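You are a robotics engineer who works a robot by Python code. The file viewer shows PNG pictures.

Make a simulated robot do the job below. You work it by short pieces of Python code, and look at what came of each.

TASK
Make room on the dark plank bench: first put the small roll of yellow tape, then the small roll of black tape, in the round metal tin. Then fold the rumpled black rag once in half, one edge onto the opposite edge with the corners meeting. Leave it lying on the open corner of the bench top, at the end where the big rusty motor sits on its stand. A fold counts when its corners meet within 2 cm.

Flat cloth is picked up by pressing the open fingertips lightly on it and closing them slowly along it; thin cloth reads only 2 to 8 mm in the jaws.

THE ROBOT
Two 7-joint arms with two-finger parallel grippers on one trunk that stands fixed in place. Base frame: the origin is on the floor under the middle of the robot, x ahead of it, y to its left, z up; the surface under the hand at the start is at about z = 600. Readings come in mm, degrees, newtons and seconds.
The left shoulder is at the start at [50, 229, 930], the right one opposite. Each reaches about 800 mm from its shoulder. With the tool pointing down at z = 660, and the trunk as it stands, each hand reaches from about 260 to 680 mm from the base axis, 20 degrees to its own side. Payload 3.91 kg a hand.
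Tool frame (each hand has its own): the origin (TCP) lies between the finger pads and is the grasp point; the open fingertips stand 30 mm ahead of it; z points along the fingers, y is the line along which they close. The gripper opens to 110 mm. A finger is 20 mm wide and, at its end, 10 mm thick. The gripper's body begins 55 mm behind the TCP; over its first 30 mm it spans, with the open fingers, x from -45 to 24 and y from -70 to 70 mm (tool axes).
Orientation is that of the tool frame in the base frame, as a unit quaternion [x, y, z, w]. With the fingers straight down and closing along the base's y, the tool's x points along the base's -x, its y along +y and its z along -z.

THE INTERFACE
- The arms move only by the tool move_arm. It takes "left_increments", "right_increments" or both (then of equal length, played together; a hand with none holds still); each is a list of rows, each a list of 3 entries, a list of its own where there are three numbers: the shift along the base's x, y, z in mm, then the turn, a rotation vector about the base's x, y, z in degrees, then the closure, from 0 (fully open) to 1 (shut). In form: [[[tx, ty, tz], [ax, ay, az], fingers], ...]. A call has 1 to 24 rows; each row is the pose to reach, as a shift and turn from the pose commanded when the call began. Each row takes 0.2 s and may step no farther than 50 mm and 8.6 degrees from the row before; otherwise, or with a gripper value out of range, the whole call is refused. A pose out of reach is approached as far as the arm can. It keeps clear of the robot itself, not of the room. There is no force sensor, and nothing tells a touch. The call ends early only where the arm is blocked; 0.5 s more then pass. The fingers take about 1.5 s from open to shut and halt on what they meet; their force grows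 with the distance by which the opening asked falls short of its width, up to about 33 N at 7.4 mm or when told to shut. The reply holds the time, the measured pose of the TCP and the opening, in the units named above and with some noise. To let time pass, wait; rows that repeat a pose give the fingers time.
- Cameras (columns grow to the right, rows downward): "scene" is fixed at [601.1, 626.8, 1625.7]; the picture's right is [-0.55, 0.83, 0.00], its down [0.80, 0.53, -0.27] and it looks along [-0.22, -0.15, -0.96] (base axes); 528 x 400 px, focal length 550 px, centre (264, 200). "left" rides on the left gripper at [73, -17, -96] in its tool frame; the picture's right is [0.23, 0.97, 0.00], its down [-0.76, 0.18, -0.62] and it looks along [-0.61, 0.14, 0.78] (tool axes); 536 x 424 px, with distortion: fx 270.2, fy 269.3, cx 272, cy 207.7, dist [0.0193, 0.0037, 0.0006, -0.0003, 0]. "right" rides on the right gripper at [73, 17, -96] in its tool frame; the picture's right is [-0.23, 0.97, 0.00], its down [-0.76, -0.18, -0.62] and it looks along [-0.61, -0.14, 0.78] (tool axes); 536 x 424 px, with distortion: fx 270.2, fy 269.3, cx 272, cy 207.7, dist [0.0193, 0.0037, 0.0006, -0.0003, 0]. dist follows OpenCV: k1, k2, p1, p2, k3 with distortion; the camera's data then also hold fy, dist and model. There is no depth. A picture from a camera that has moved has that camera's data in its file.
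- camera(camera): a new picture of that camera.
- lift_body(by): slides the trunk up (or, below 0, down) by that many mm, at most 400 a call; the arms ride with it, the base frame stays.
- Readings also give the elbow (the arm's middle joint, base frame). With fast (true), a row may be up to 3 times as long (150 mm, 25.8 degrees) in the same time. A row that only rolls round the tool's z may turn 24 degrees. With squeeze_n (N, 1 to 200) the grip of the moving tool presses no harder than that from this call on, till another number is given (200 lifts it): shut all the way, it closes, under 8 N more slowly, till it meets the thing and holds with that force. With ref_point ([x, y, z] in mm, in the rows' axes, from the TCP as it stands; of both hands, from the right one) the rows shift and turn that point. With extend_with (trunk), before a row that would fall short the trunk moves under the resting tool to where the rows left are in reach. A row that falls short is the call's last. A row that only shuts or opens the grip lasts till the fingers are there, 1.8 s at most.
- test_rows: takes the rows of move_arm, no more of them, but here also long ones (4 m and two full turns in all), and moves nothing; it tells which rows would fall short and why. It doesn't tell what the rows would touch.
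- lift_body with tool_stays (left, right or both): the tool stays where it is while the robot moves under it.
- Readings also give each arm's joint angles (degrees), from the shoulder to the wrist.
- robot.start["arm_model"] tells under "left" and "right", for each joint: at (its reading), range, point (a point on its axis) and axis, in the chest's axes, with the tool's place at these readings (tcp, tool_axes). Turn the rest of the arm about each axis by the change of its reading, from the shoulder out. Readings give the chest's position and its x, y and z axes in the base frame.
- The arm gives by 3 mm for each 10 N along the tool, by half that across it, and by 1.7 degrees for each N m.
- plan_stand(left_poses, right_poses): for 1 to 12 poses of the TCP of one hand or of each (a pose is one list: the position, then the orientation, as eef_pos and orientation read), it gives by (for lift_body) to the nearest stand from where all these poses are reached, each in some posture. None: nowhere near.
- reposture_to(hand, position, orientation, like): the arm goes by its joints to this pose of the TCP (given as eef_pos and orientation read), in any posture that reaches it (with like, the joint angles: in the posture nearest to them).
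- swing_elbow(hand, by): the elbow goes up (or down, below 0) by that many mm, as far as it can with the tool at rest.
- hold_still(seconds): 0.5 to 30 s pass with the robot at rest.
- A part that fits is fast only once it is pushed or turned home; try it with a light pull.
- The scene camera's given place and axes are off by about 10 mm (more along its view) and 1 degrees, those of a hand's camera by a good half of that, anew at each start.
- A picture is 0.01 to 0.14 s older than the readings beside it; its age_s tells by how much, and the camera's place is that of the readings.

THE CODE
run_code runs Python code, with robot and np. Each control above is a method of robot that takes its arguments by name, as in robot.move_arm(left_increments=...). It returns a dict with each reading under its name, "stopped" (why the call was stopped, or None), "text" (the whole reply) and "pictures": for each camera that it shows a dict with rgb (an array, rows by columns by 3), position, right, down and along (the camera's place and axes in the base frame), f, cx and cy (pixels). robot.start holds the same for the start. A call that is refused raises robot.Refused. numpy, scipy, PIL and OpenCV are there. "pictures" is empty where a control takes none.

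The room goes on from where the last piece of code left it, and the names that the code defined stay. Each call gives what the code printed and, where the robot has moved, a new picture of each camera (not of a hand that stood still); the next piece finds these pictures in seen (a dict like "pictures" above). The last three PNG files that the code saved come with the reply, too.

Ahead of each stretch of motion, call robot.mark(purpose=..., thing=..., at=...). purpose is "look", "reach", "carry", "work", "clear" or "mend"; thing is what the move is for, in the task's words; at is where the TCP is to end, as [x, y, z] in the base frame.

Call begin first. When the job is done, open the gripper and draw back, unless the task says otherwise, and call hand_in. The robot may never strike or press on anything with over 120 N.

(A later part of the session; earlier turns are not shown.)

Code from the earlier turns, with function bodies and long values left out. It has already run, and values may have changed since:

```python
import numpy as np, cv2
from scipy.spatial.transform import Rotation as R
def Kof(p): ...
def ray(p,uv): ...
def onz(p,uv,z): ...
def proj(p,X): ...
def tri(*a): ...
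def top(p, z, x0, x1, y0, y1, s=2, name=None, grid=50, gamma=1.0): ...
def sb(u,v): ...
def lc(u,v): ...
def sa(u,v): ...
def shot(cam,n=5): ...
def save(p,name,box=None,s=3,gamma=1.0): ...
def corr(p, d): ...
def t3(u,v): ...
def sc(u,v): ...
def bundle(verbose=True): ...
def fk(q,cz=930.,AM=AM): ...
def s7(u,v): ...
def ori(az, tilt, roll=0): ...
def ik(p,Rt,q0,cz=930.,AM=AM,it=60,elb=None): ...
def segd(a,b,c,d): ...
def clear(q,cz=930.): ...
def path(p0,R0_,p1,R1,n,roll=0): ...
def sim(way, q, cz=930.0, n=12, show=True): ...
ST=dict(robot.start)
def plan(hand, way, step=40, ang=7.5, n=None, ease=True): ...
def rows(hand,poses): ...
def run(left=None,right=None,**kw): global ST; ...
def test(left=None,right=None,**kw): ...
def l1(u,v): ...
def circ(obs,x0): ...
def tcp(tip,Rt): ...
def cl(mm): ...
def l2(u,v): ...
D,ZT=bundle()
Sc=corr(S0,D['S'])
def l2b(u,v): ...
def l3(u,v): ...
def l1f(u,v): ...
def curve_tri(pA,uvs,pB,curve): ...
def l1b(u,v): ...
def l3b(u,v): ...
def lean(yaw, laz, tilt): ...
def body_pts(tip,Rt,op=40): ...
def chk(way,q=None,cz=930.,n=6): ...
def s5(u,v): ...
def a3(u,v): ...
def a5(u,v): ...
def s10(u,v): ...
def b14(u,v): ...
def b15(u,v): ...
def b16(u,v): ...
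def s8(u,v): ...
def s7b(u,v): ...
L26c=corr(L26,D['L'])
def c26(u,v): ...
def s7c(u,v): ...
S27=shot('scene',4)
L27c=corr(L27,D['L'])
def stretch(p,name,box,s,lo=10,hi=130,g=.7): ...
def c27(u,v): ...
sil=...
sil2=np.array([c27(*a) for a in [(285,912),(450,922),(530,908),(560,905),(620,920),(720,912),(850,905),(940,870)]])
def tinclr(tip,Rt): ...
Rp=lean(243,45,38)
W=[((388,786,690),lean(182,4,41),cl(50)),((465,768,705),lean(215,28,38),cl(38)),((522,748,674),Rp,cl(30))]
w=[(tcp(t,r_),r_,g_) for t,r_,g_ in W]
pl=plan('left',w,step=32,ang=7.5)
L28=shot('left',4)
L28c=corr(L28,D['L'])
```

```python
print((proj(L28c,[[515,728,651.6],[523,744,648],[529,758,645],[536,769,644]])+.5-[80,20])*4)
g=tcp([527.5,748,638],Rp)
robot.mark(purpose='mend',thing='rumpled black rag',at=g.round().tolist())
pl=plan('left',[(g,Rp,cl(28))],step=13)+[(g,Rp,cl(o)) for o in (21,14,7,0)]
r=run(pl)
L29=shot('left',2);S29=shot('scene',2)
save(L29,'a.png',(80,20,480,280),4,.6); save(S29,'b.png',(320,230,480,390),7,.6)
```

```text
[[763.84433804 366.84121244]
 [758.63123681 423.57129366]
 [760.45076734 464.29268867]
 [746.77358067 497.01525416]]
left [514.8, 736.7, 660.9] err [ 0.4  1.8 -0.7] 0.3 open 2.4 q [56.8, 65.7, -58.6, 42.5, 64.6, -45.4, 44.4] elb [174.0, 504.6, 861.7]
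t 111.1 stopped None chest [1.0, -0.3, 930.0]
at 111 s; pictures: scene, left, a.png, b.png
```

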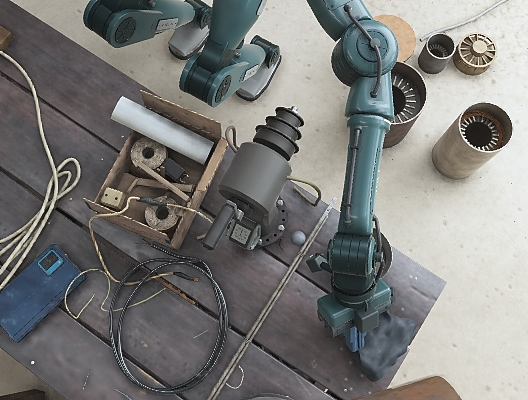

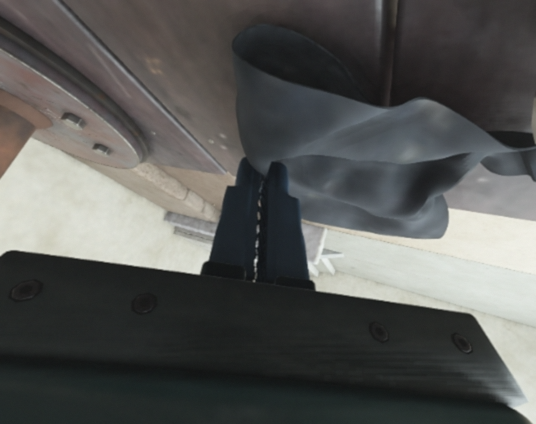

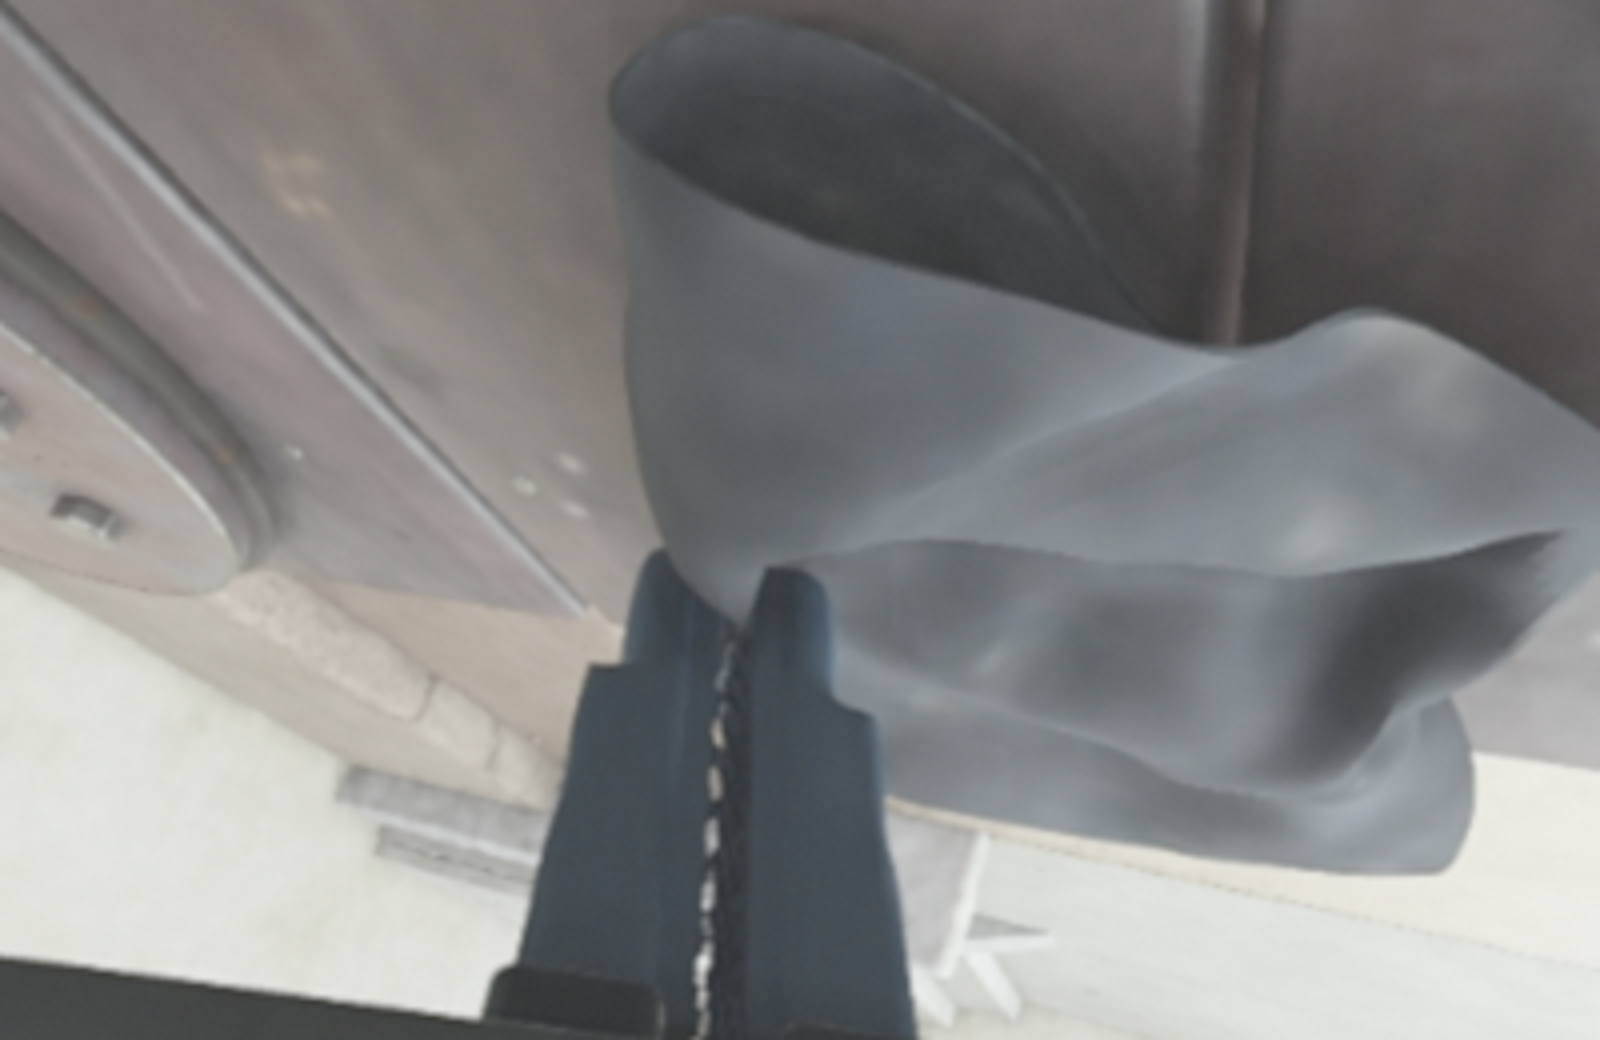

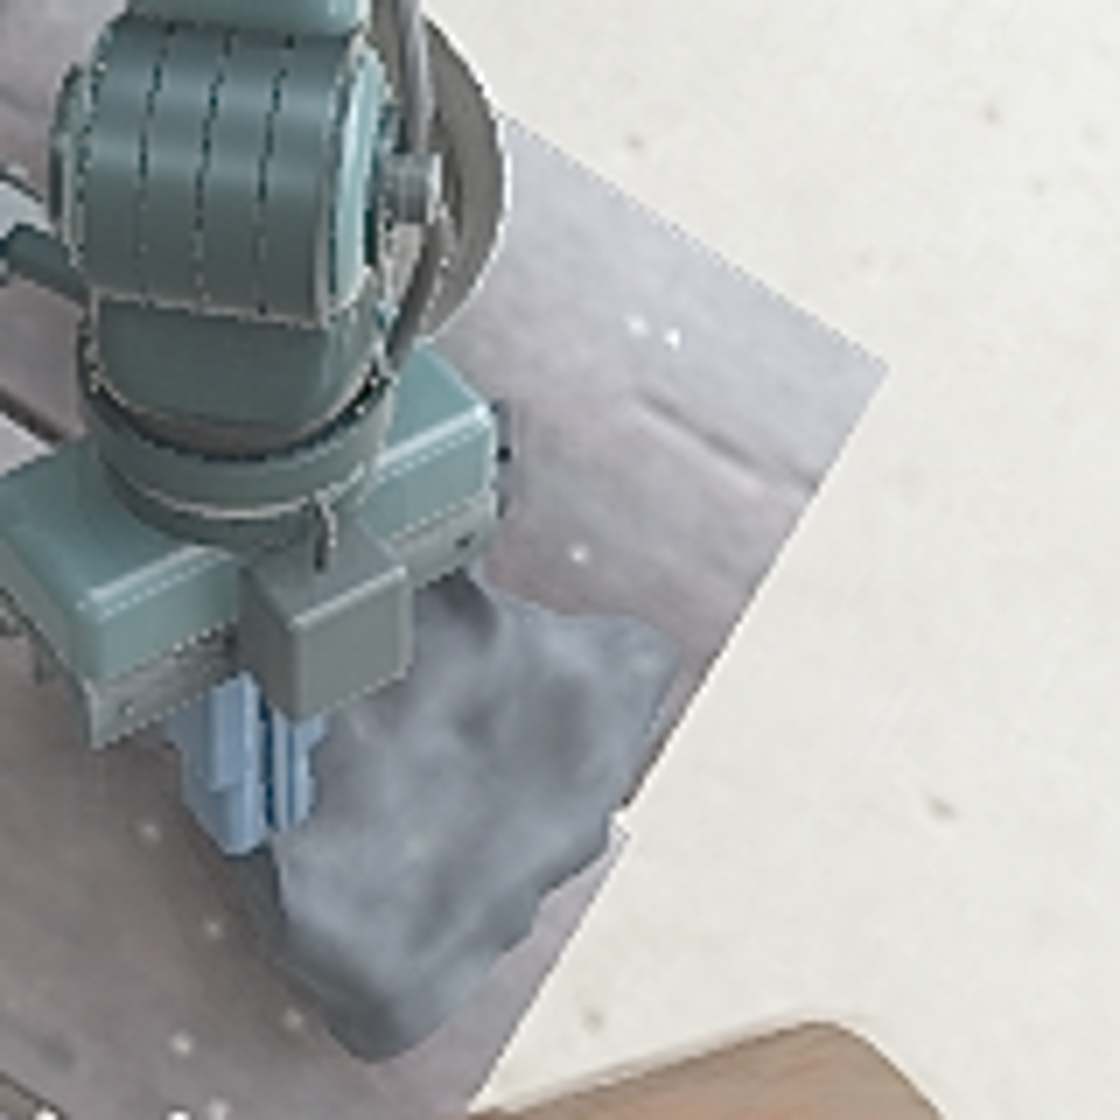

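```python
W=[((510,755,690),lean(243,47,36)),((470,770,740),lean(243,52,31)),((420,785,772),lean(240,57,26))]
chk(W,n=3)
w=[(tcp(t,r_),r_,None) for t,r_ in W]
pl=plan('left',w,step=18,ang=5);print(len(pl))
robot.mark(purpose='mend',thing='rumpled black rag',at=w[-1][0].round().tolist())
r=run(pl)
L30=shot('left',1);S30=shot('scene',1)
save(L30,'a.png',(130,0,400,230),5,.6); save(S30,'b.png',(320,210,480,370),7,.6)
```

```text
[510 755 690] q [ 62.  71. -58.  48.  64. -55.  43.] e 0.0 elb [158. 516. 883.] wr [422. 660. 868.] clr [155, 81, 114] body 68 lowz 727.0
[470 770 740] q [ 68.  75. -57.  49.  64. -67.  37.] e 0.0 elb [145. 524. 904.] wr [400. 681. 929.] clr [173, 122, 148] body 65 lowz 788.0
[420 785 772] q [ 73.  78. -56.  48.  65. -77.  28.] e 0.0 elb [128. 529. 918.] wr [367. 704. 970.] clr [193, 160, 184] body 84 lowz 832.0
12
left [413.0, 772.2, 797.3] err [ 0.2 -1.8 -1.7] 0.2 open 2.4 q [70.8, 78.5, -53.0, 49.1, 64.3, -77.4, 28.0] elb [126.2, 531.0, 921.1]
t 114.2 stopped None chest [0.9, -0.3, 930.0]
at 115 s; pictures: scene, left, a.png, b.png
```

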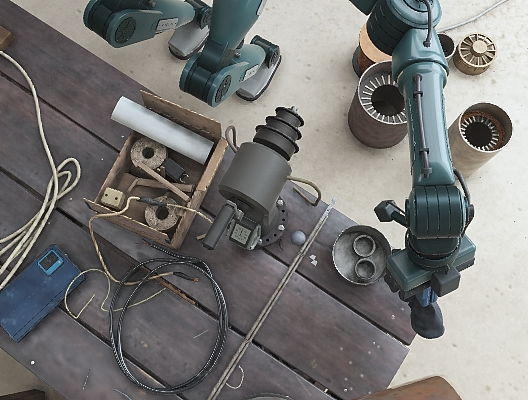

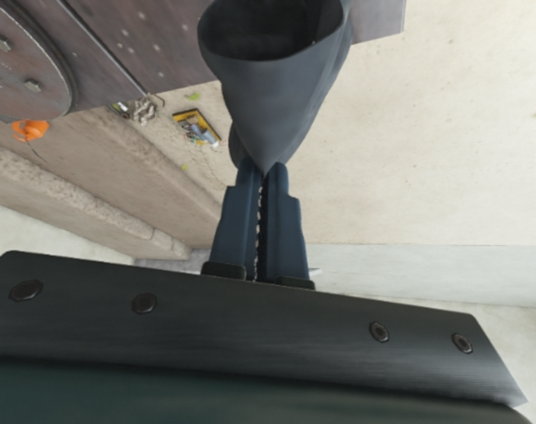

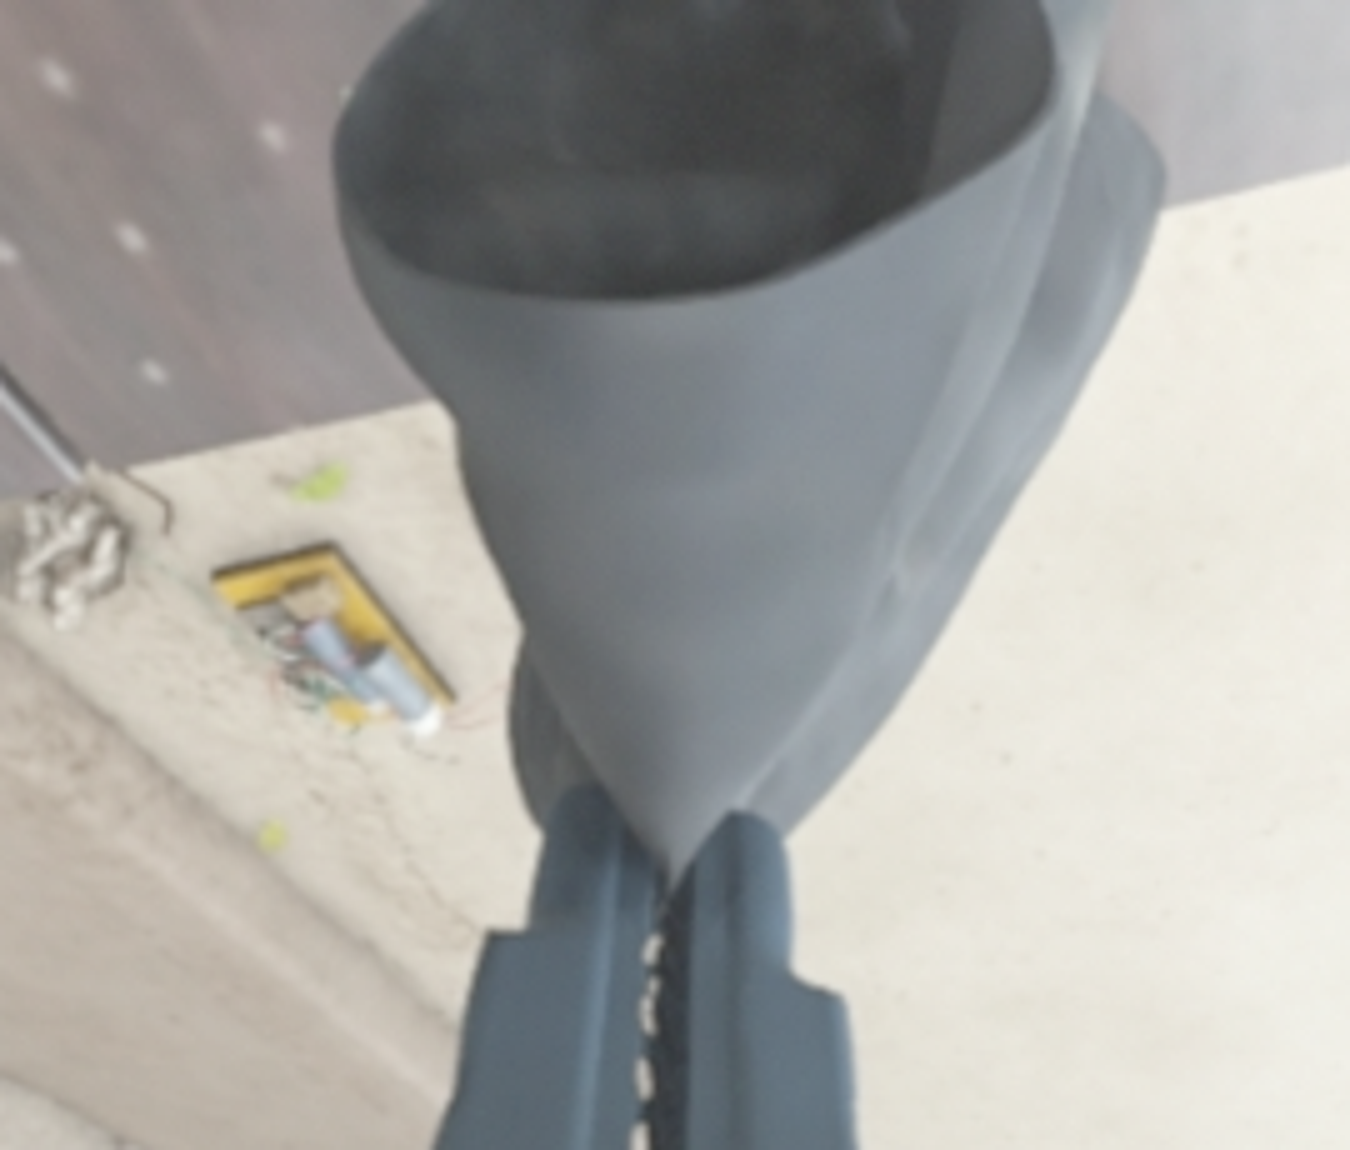

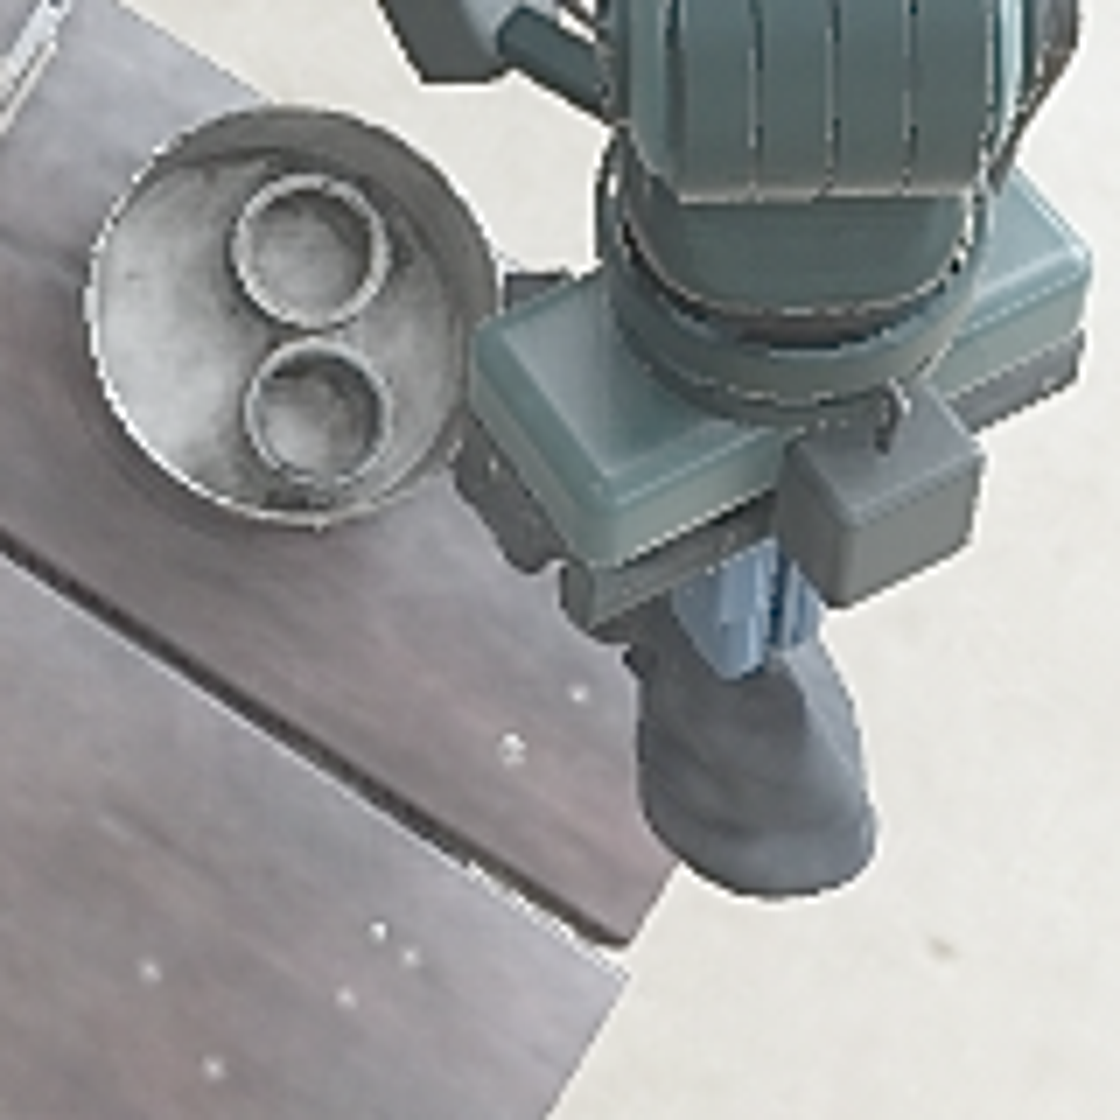

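```python
W=[((380,780,775),lean(190,60,23)),((330,772,770),lean(135,62,19)),((295,765,755),lean(82,64,17))]
chk(W,n=4)
w=[(tcp(t,r_),r_,None) for t,r_ in W]
pl=plan('left',w,step=18,ang=7.6);print(len(pl))
robot.mark(purpose='mend',thing='rumpled black rag',at=w[-1][0].round().tolist())
r=run(pl)
robot.hold_still(seconds=1.5)
L31=shot('left',1);S31=shot('scene',1)
save(L31,'a.png',(100,30,420,290),4,.6); save(S31,'b.png',(350,170,510,330),7,.6)
```

```text
[380 780 775] q [ 69.  85. -55.  56.  69. -80. -21.] e 0.0 elb [ 94. 536. 926.] wr [337. 706. 978.] clr [226, 185, 191] body 127 lowz 827.0
[330 772 770] q [ 66.  94. -59.  63.  78. -81. -76.] e 0.0 elb [ 51. 539. 941.] wr [296. 709. 978.] clr [264, 214, 203] body 154 lowz 828.0
[295 765 755] q [  63.  101.  -64.   69.   85.  -77. -128.] e 0.0 elb [ 19. 537. 956.] wr [267. 707. 965.] clr [289, 225, 207] body 156 lowz 822.0
22
left [292.6, 757.4, 783.6] err [ 1.4  0.3 -0.1] 0.1 open 2.4 q [67.0, 100.2, -66.3, 68.8, 83.9, -78.0, -127.6] elb [20.1, 537.7, 951.3]
t 120.9 stopped None chest [0.4, 0.2, 930.6]
at 123 s; pictures: scene, left, a.png, b.png
```

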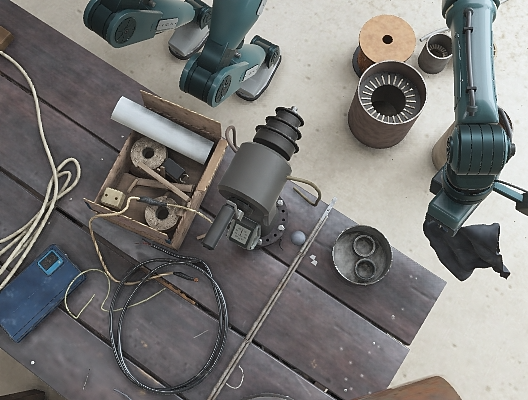

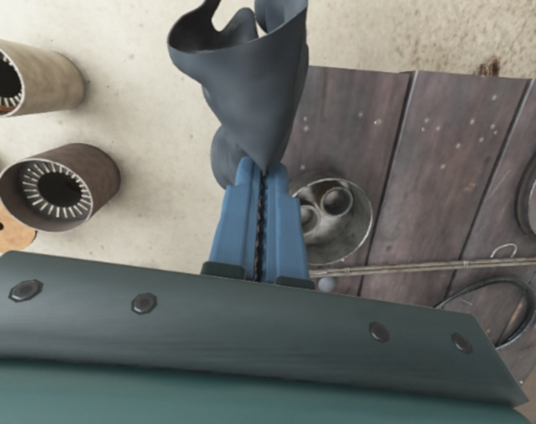

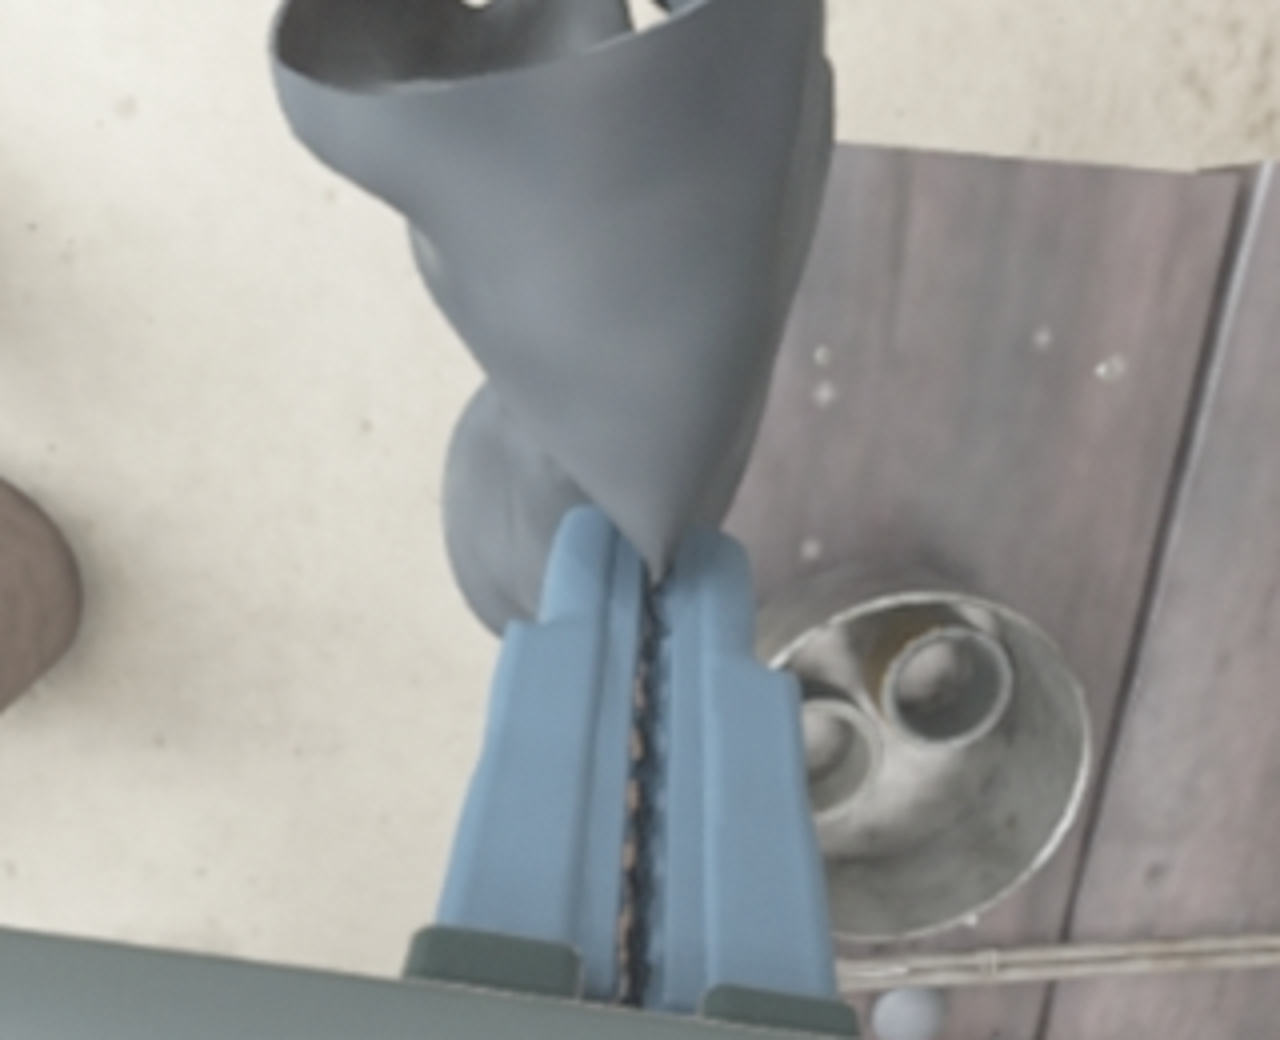

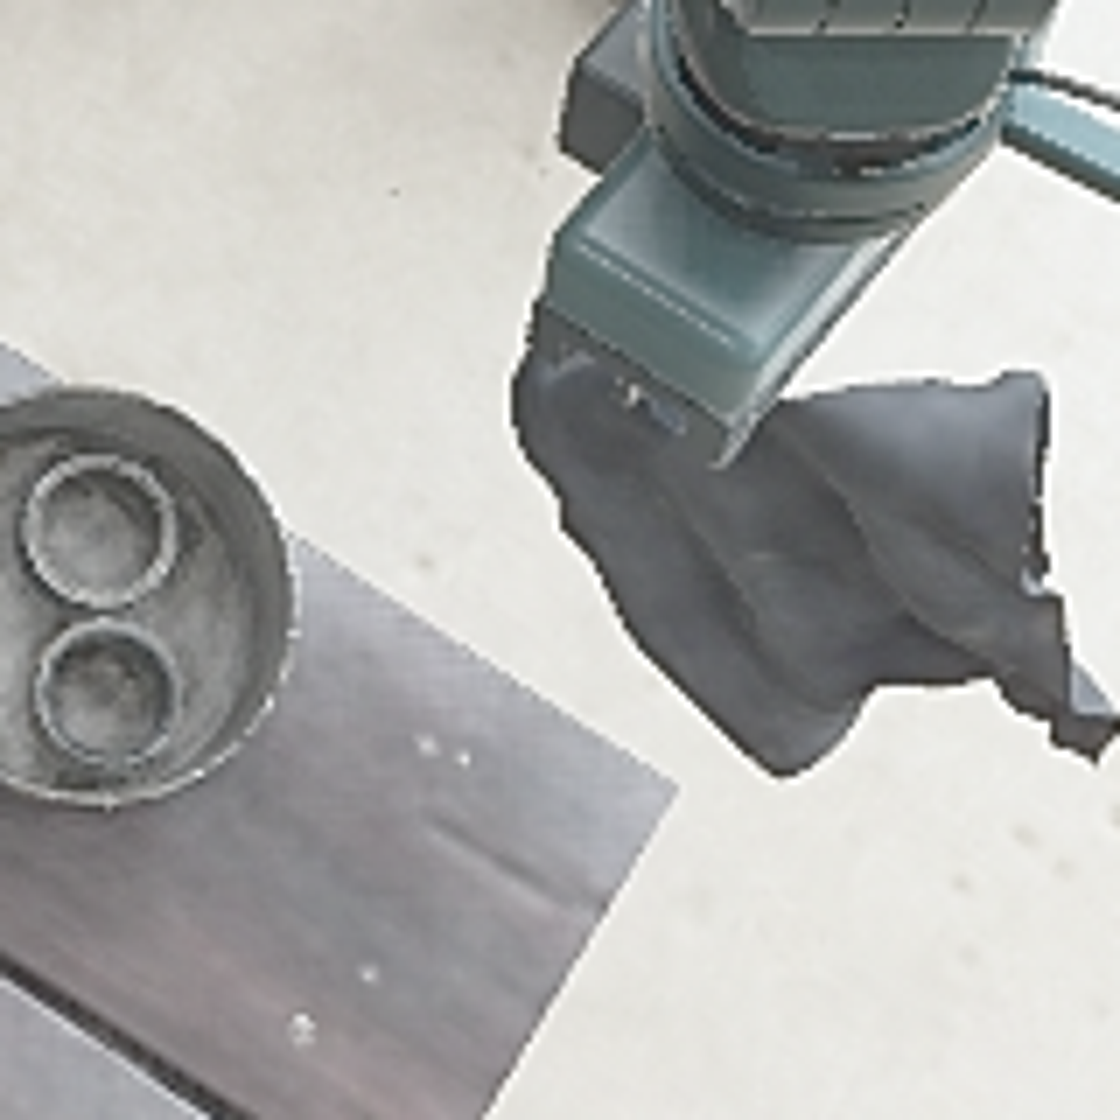

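```python
def s7d(u,v): return (350+u/7-.5,170+v/7-.5)
pin=np.array(ST['left_eef_pos'])+R.from_quat(ST['left_orientation']).apply([5,0,28]);print(pin)
def onsph(p,uv,c,r_):
    o,v=ray(p,uv); b=(c-o)@v; d=b*b-((c-o)@(c-o)-r_*r_)
    return (o+v*(b+np.sqrt(max(d,0)))).round(), round(d)
for n,a,l in [('c2',(1095,762),132),('crest0',(785,778),122),('creaseR',(1040,378),78),('creaseL',(515,400),62)]:
    print(n,onsph(Sc,s7d(*a),pin,l))
S32=shot('scene',1);L32=shot('left',1)
stretch(S32,'a.png',(410,200,528,300),11,20,140,.8); stretch(L32,'b.png',(150,0,330,200),6,15,130,.8)
```

```text
[296.85180573 769.52702366 758.2256538 ]
c2 (array([303., 889., 704.]), 6384)
crest0 (array([336., 840., 666.]), 8209)
creaseR (array([245., 826., 744.]), 1927)
creaseL (array([305., 733., 709.]), 1594)
at 123 s; pictures: a.png, b.png
```

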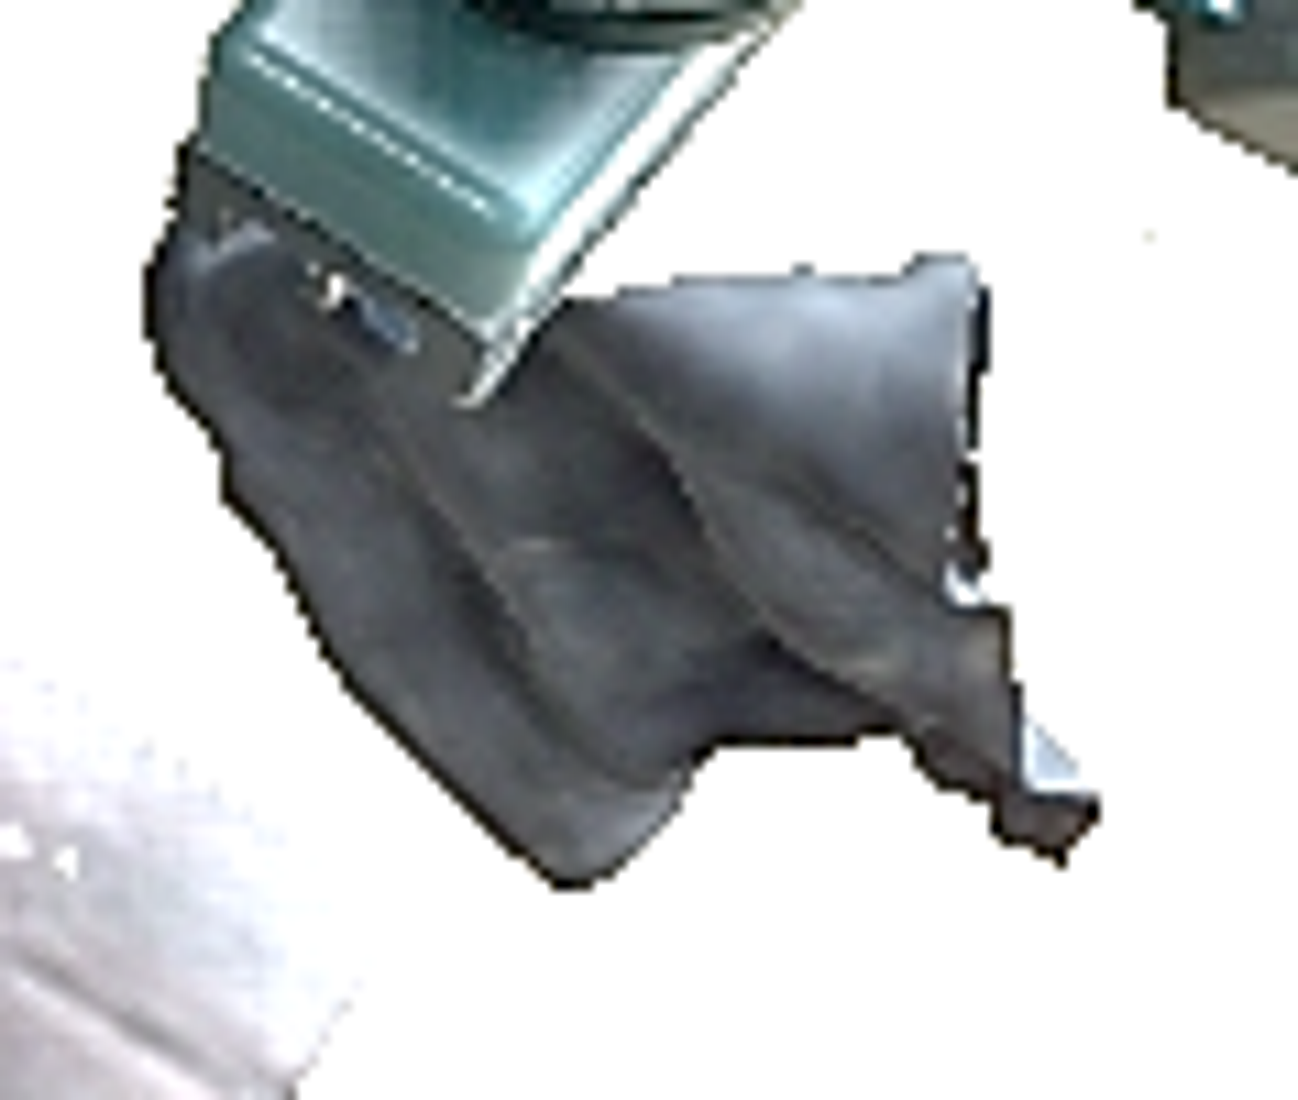

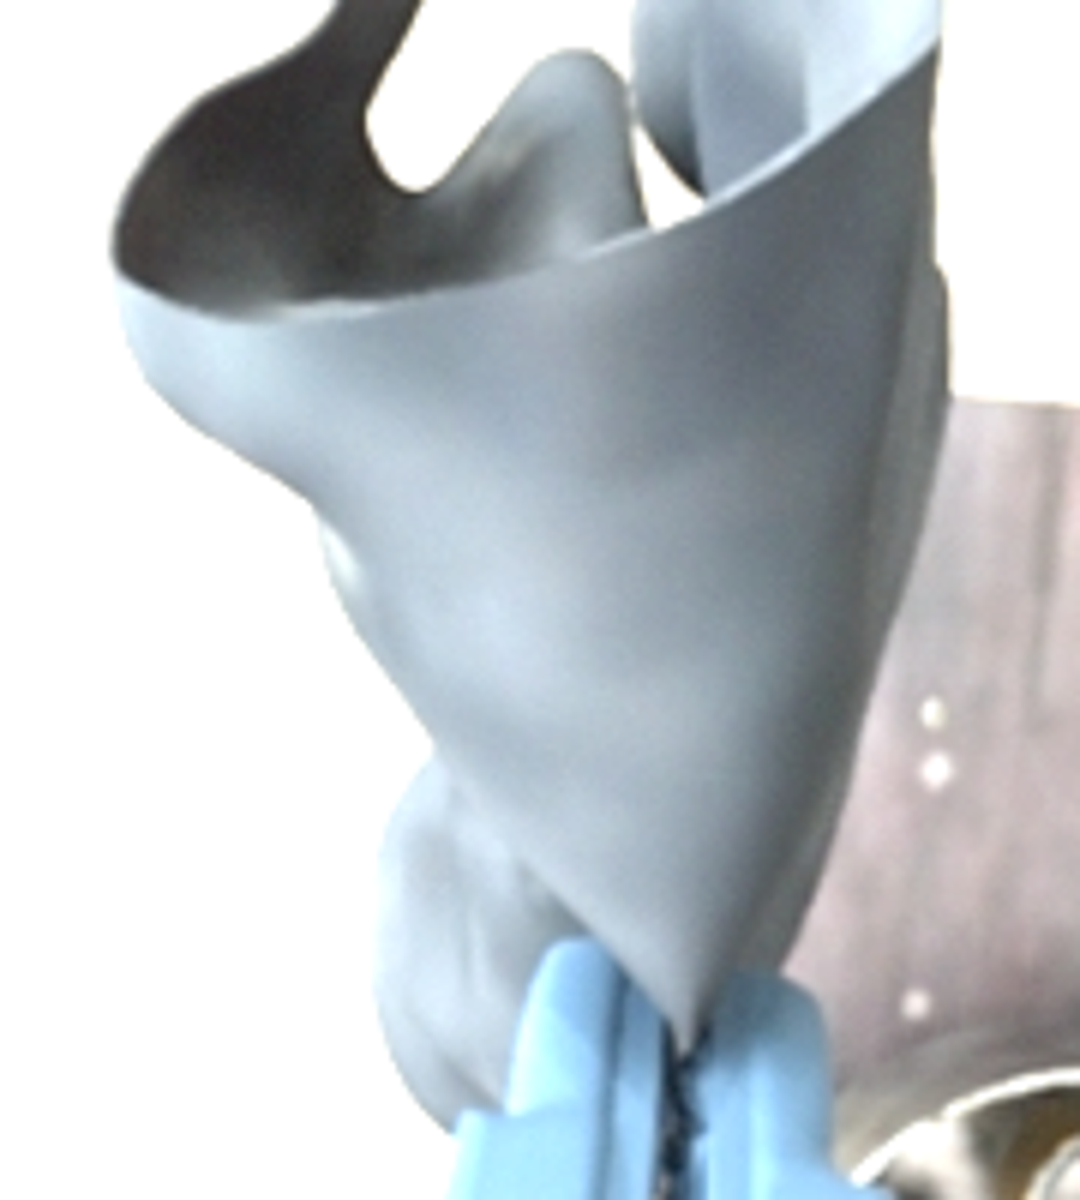

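```python
def plate(cam,tilt,phi):
    k=np.array([np.cos(np.radians(cam)),np.sin(np.radians(cam)),0])
    Rr=R.from_rotvec(-k*np.radians(phi))*lean(cam,cam-180,tilt)
    return Rr
print(plate(180,37,20).apply([0,0,1]).round(2))
def tinclr(tip,Rt):
    a=np.linspace(0,2*np.pi,60); C=np.c_[387+53*np.cos(a),677+53*np.sin(a),np.full(60,643.)]
    p=tcp(tip,Rt); g=[]
    for (x0,x1,y0,y1,z0,z1) in [(-24,24,-68,68,-105,-55),(-45,-24,-18,18,-105,-55)]:
        g+=[[x,y,z] for x in np.linspace(x0,x1,4) for y in np.linspace(y0,y1,9) for z in np.linspace(z0,z1,4)]
    rr,dd,al=np.array([.23,.97,0]),np.array([-.76,.18,-.62]),np.array([-.61,.14,.78])
    g+=[np.array([73,-17,-96])+rr*i+dd*j+al*k for i in(-14,0,14) for j in(-14,0,14) for k in(-28,-14,3)]
    G=p+Rt.apply(g)
    return round(np.linalg.norm(G[:,None]-C[None],axis=2).min()),round(G[:,2].min())
W=[((350,745,795),lean(130,25,26)),((430,690,790),plate(178,36,-10)),((482,660,755),plate(186,37,-22)),((484,668,728),plate(186,37,-22)),((488,700,712),plate(187,37,-14)),((494,738,680),plate(188,37,-3)),((499,765,645),plate(189,36,6)),((502,778,618),plate(190,35,12))]
chk(W,n=3); print([tinclr(*a) for a in W])
```

```text
[ 0.6   0.27 -0.75]
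[350 745 795] q [ 72. 100. -65.  69.  93. -72. -81.] e 0.0 elb [ 16. 537. 950.] wr [263. 704. 993.] clr [289, 236, 191] body 143 lowz 841.0
[430 690 790] q [ 72.  90. -65.  56. 115. -73. -36.] e 0.0 elb [ 68. 539. 933.] wr [302. 725. 965.] clr [249, 211, 151] body 89 lowz 824.0
[482 660 755] q [ 69.  84. -67.  52. 123. -66. -27.] e 0.0 elb [100. 535. 919.] wr [343. 712. 918.] clr [220, 168, 132] body 65 lowz 780.0
[484 668 728] q [ 66.  82. -69.  48. 127. -64. -31.] e 0.0 elb [111. 533. 911.] wr [345. 720. 891.] clr [208, 163, 139] body 73 lowz 753.0
[488 700 712] q [ 67.  79. -69.  42. 121. -61. -35.] e 0.0 elb [125. 529. 906.] wr [351. 726. 882.] clr [193, 159, 159] body 90 lowz 743.0
[494 738 680] q [ 66.  74. -71.  35. 116. -54. -41.] e 0.0 elb [147. 522. 894.] wr [362. 729. 855.] clr [169, 142, 173] body 106 lowz 712.0
[499 765 645] q [ 65.  68. -72.  26. 112. -48. -46.] e 0.0 elb [174. 509. 878.] wr [374. 726. 822.] clr [137, 118, 168] body 122 lowz 675.0
[502 778 618] q [ 64.  62. -74.  18. 110. -43. -49.] e 0.0 elb [197. 495. 864.] wr [384. 719. 794.] clr [110, 96, 158] body 130 lowz 647.0
[(208, 840), (194, 832), (136, 779), (110, 752), (111, 747), (78, 721), (45, 687), (17, 659)]
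at 123 s; pictures: none, as the robot has not moved
```

```python
W[2]=((482,660,768),W[2][1])
w=[(tcp(t,r_),r_,None) for t,r_ in W]
pl=plan('left',w[:3],step=20,ang=6.5);print(len(pl));test(pl)
robot.mark(purpose='mend',thing='rumpled black rag',at=w[2][0].round().tolist())
r=run(pl)
L33=shot('left',1);S33=shot('scene',1);L33c=corr(L33,D['L'])
save(L33,'a.png',(100,0,420,240),4,.6); save(S33,'b.png',(250,220,410,380),7,.6)
```

```text
22
every row is in reach
left [464.2, 667.2, 790.5] err [1.1 0.2 0.3] 0.3 open 2.4 q [67.6, 83.8, -62.6, 52.4, 120.0, -67.8, -24.9] elb [104.0, 534.9, 918.4]
t 127.5 stopped None chest [0.4, 0.2, 930.6]
at 129 s; pictures: scene, left, a.png, b.png
```

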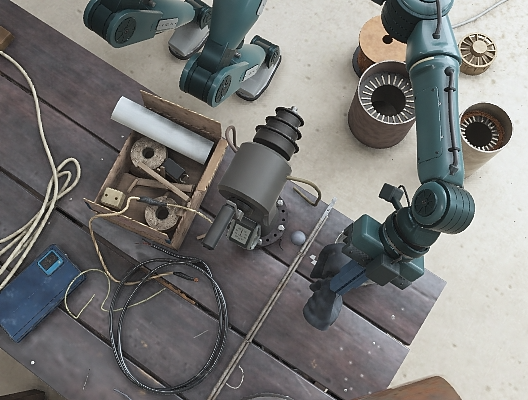

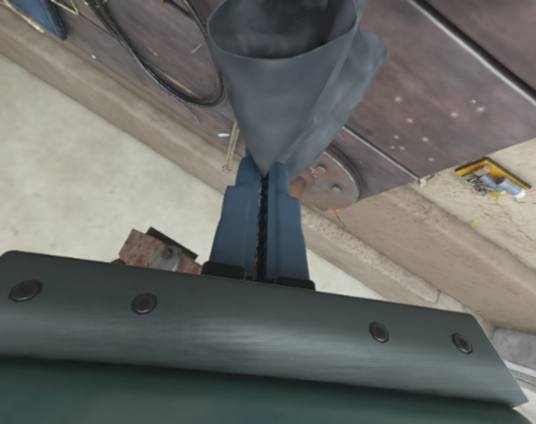

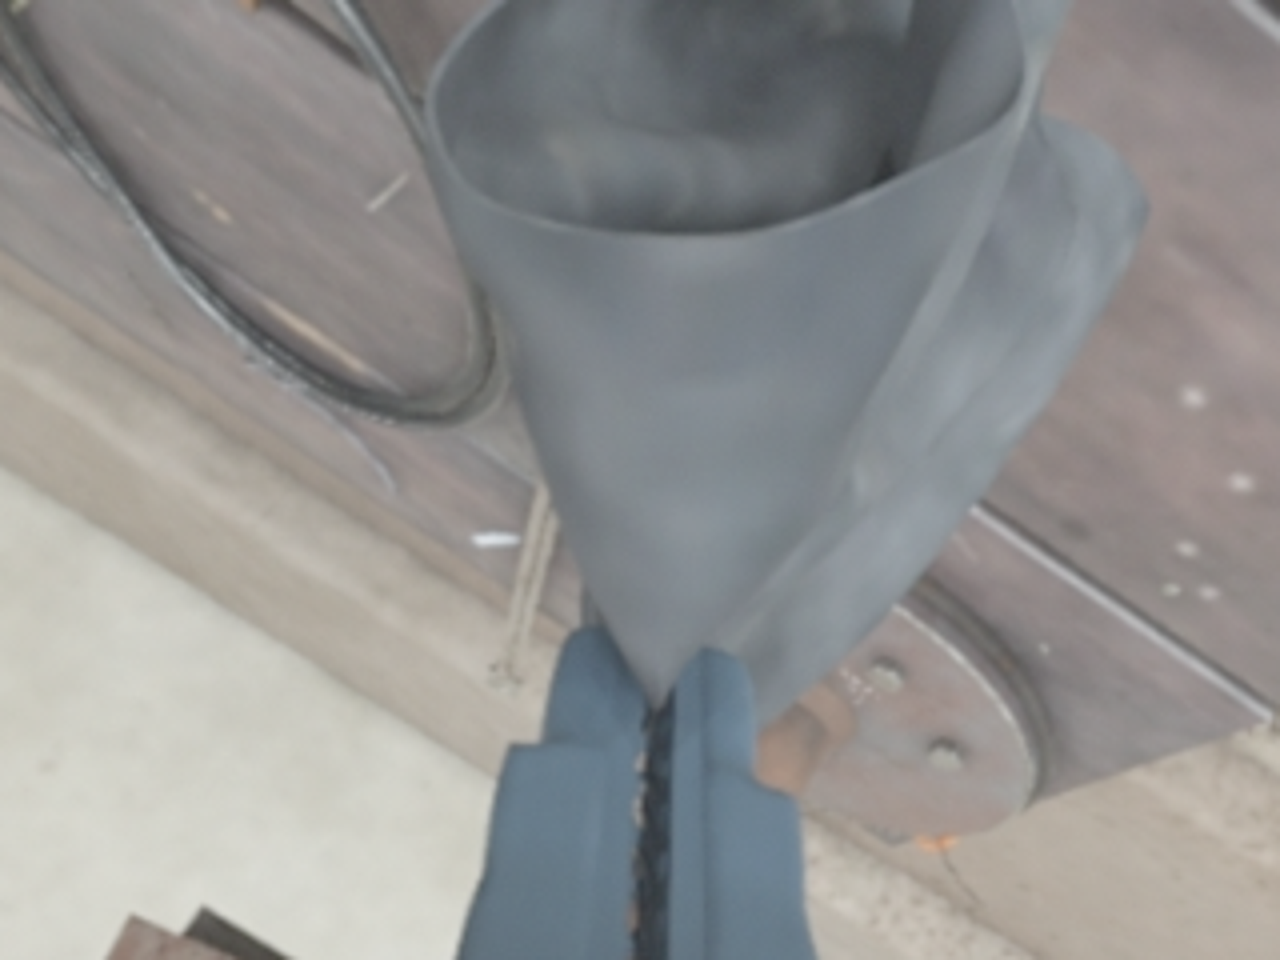

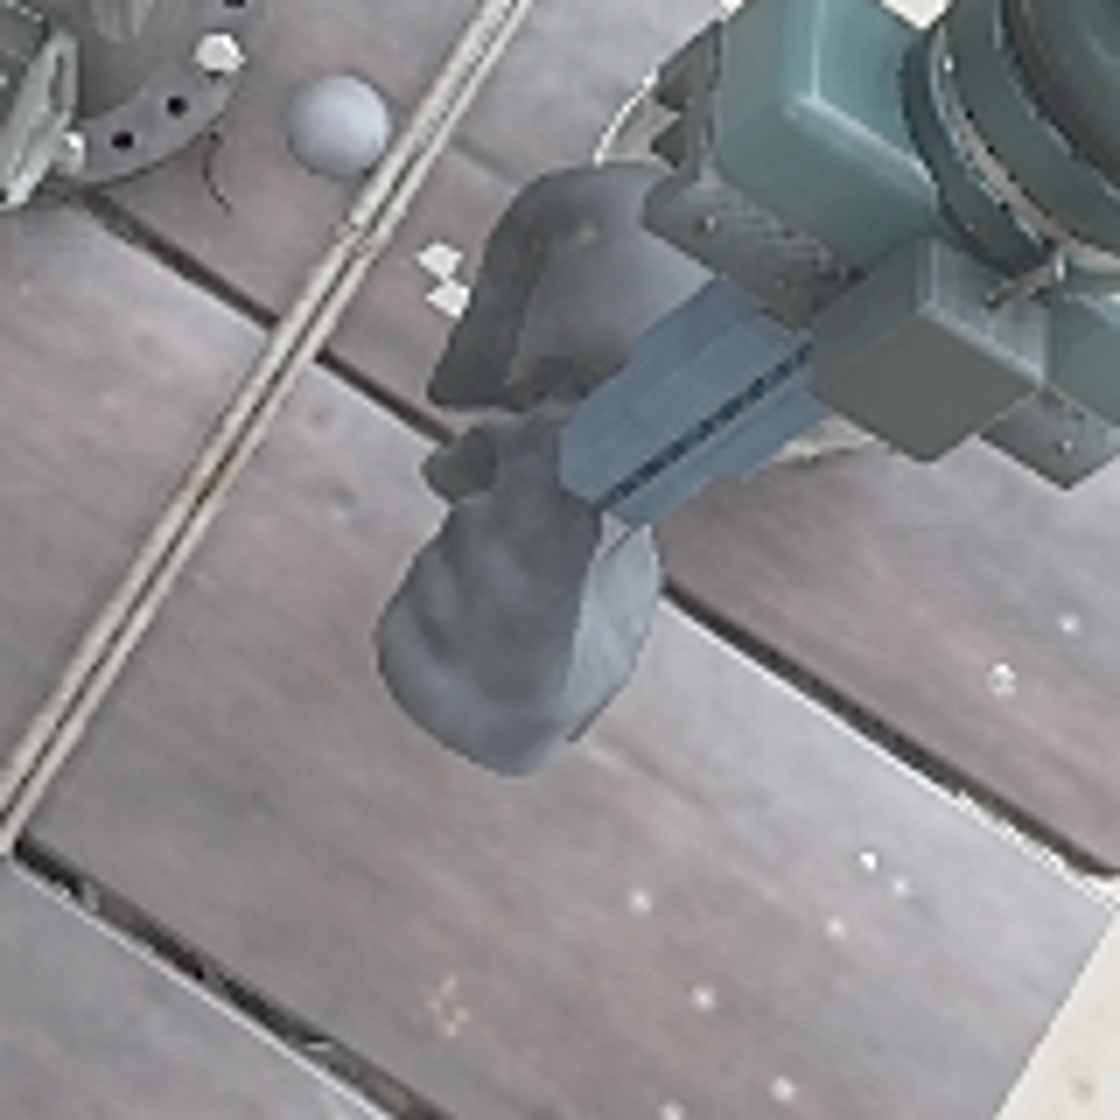

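```python
print('c1crest',tri((Sc,(250+578/7-.5,220+738/7-.5)),(L33c,(100+1148/4-.5,205/4-.5))))
W=[((492,632,752),plate(186,37,-27)),((494,630,722),plate(186,37,-27)),((496,660,716),plate(186,37,-24)),((498,700,706),plate(187,37,-17)),((500,738,680),plate(188,37,-6)),((502,765,646),plate(189,36,5))]
chk(W,n=3); print([tinclr(*a) for a in W])
w=[(tcp(t,r_),r_,None) for t,r_ in W]
pl=plan('left',w,step=14,ang=5);print(len(pl));test(pl)
```

```text
c1crest (array([517. , 699.6, 596.9]), [1.2, 1.2])
[492 632 752] q [ 64.  84. -64.  56. 127. -65. -23.] e 0.0 elb [ 99. 535. 916.] wr [352. 697. 909.] clr [220, 152, 115] body 47 lowz 770.0
[494 630 722] q [ 60.  83. -66.  55. 131. -61. -27.] e 0.0 elb [102. 535. 910.] wr [354. 695. 879.] clr [216, 143, 114] body 39 lowz 740.0
[496 660 716] q [ 63.  79. -65.  45. 127. -65. -32.] e 0.0 elb [123. 530. 902.] wr [357. 717. 877.] clr [194, 151, 138] body 64 lowz 738.0
[498 700 706] q [ 67.  74. -65.  33. 120. -66. -38.] e 0.0 elb [150. 521. 897.] wr [360. 735. 874.] clr [166, 143, 166] body 96 lowz 737.0
[500 738 680] q [ 68.  69. -67.  25. 115. -59. -45.] e 0.0 elb [170. 512. 889.] wr [366. 738. 855.] clr [143, 126, 180] body 112 lowz 712.0
[502 765 646] q [ 65.  65. -69.  21. 111. -50. -49.] e 0.0 elb [186. 503. 876.] wr [377. 729. 823.] clr [123, 108, 171] body 124 lowz 677.0
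[(126, 769), (96, 739), (95, 737), (104, 737), (78, 721), (46, 688)]
17
every row is in reach
at 130 s; pictures: scene
```

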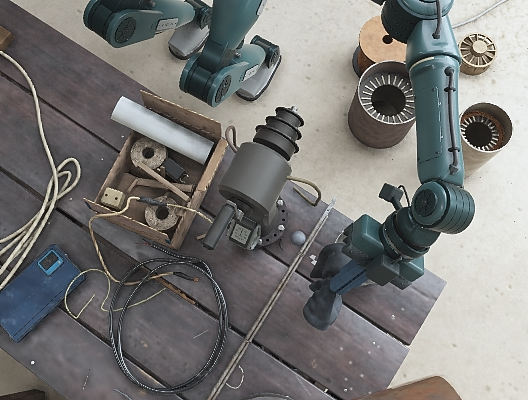

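```python
pin=np.array(ST['left_eef_pos'])+R.from_quat(ST['left_orientation']).apply([5,0,28])
print(pin,onsph(L33c,(100+1148/4-.5,205/4-.5),pin,120))
pl=plan('left',w[:4],step=14,ang=5)
robot.mark(purpose='mend',thing='rumpled black rag',at=w[3][0].round().tolist())
r=run(pl)
L34=shot('left',1);S34=shot('scene',1);L34c=corr(L34,D['L'])
save(L34,'a.png',(100,0,420,240),4,.6); save(S34,'b.png',(250,220,410,380),7,.6)
```

```text
[478.06274792 659.23865917 766.97466744] (array([476., 689., 651.]), 8976)
left [479.1, 704.9, 728.8] err [-0.1  0.1 -0.1] 0.2 open 2.4 q [69.6, 73.8, -70.1, 33.1, 122.5, -65.1, -38.2] elb [148.8, 519.2, 900.0]
t 132.3 stopped None chest [-0.2, 0.5, 929.2]
at 132 s; pictures: scene, left, a.png, b.png
```

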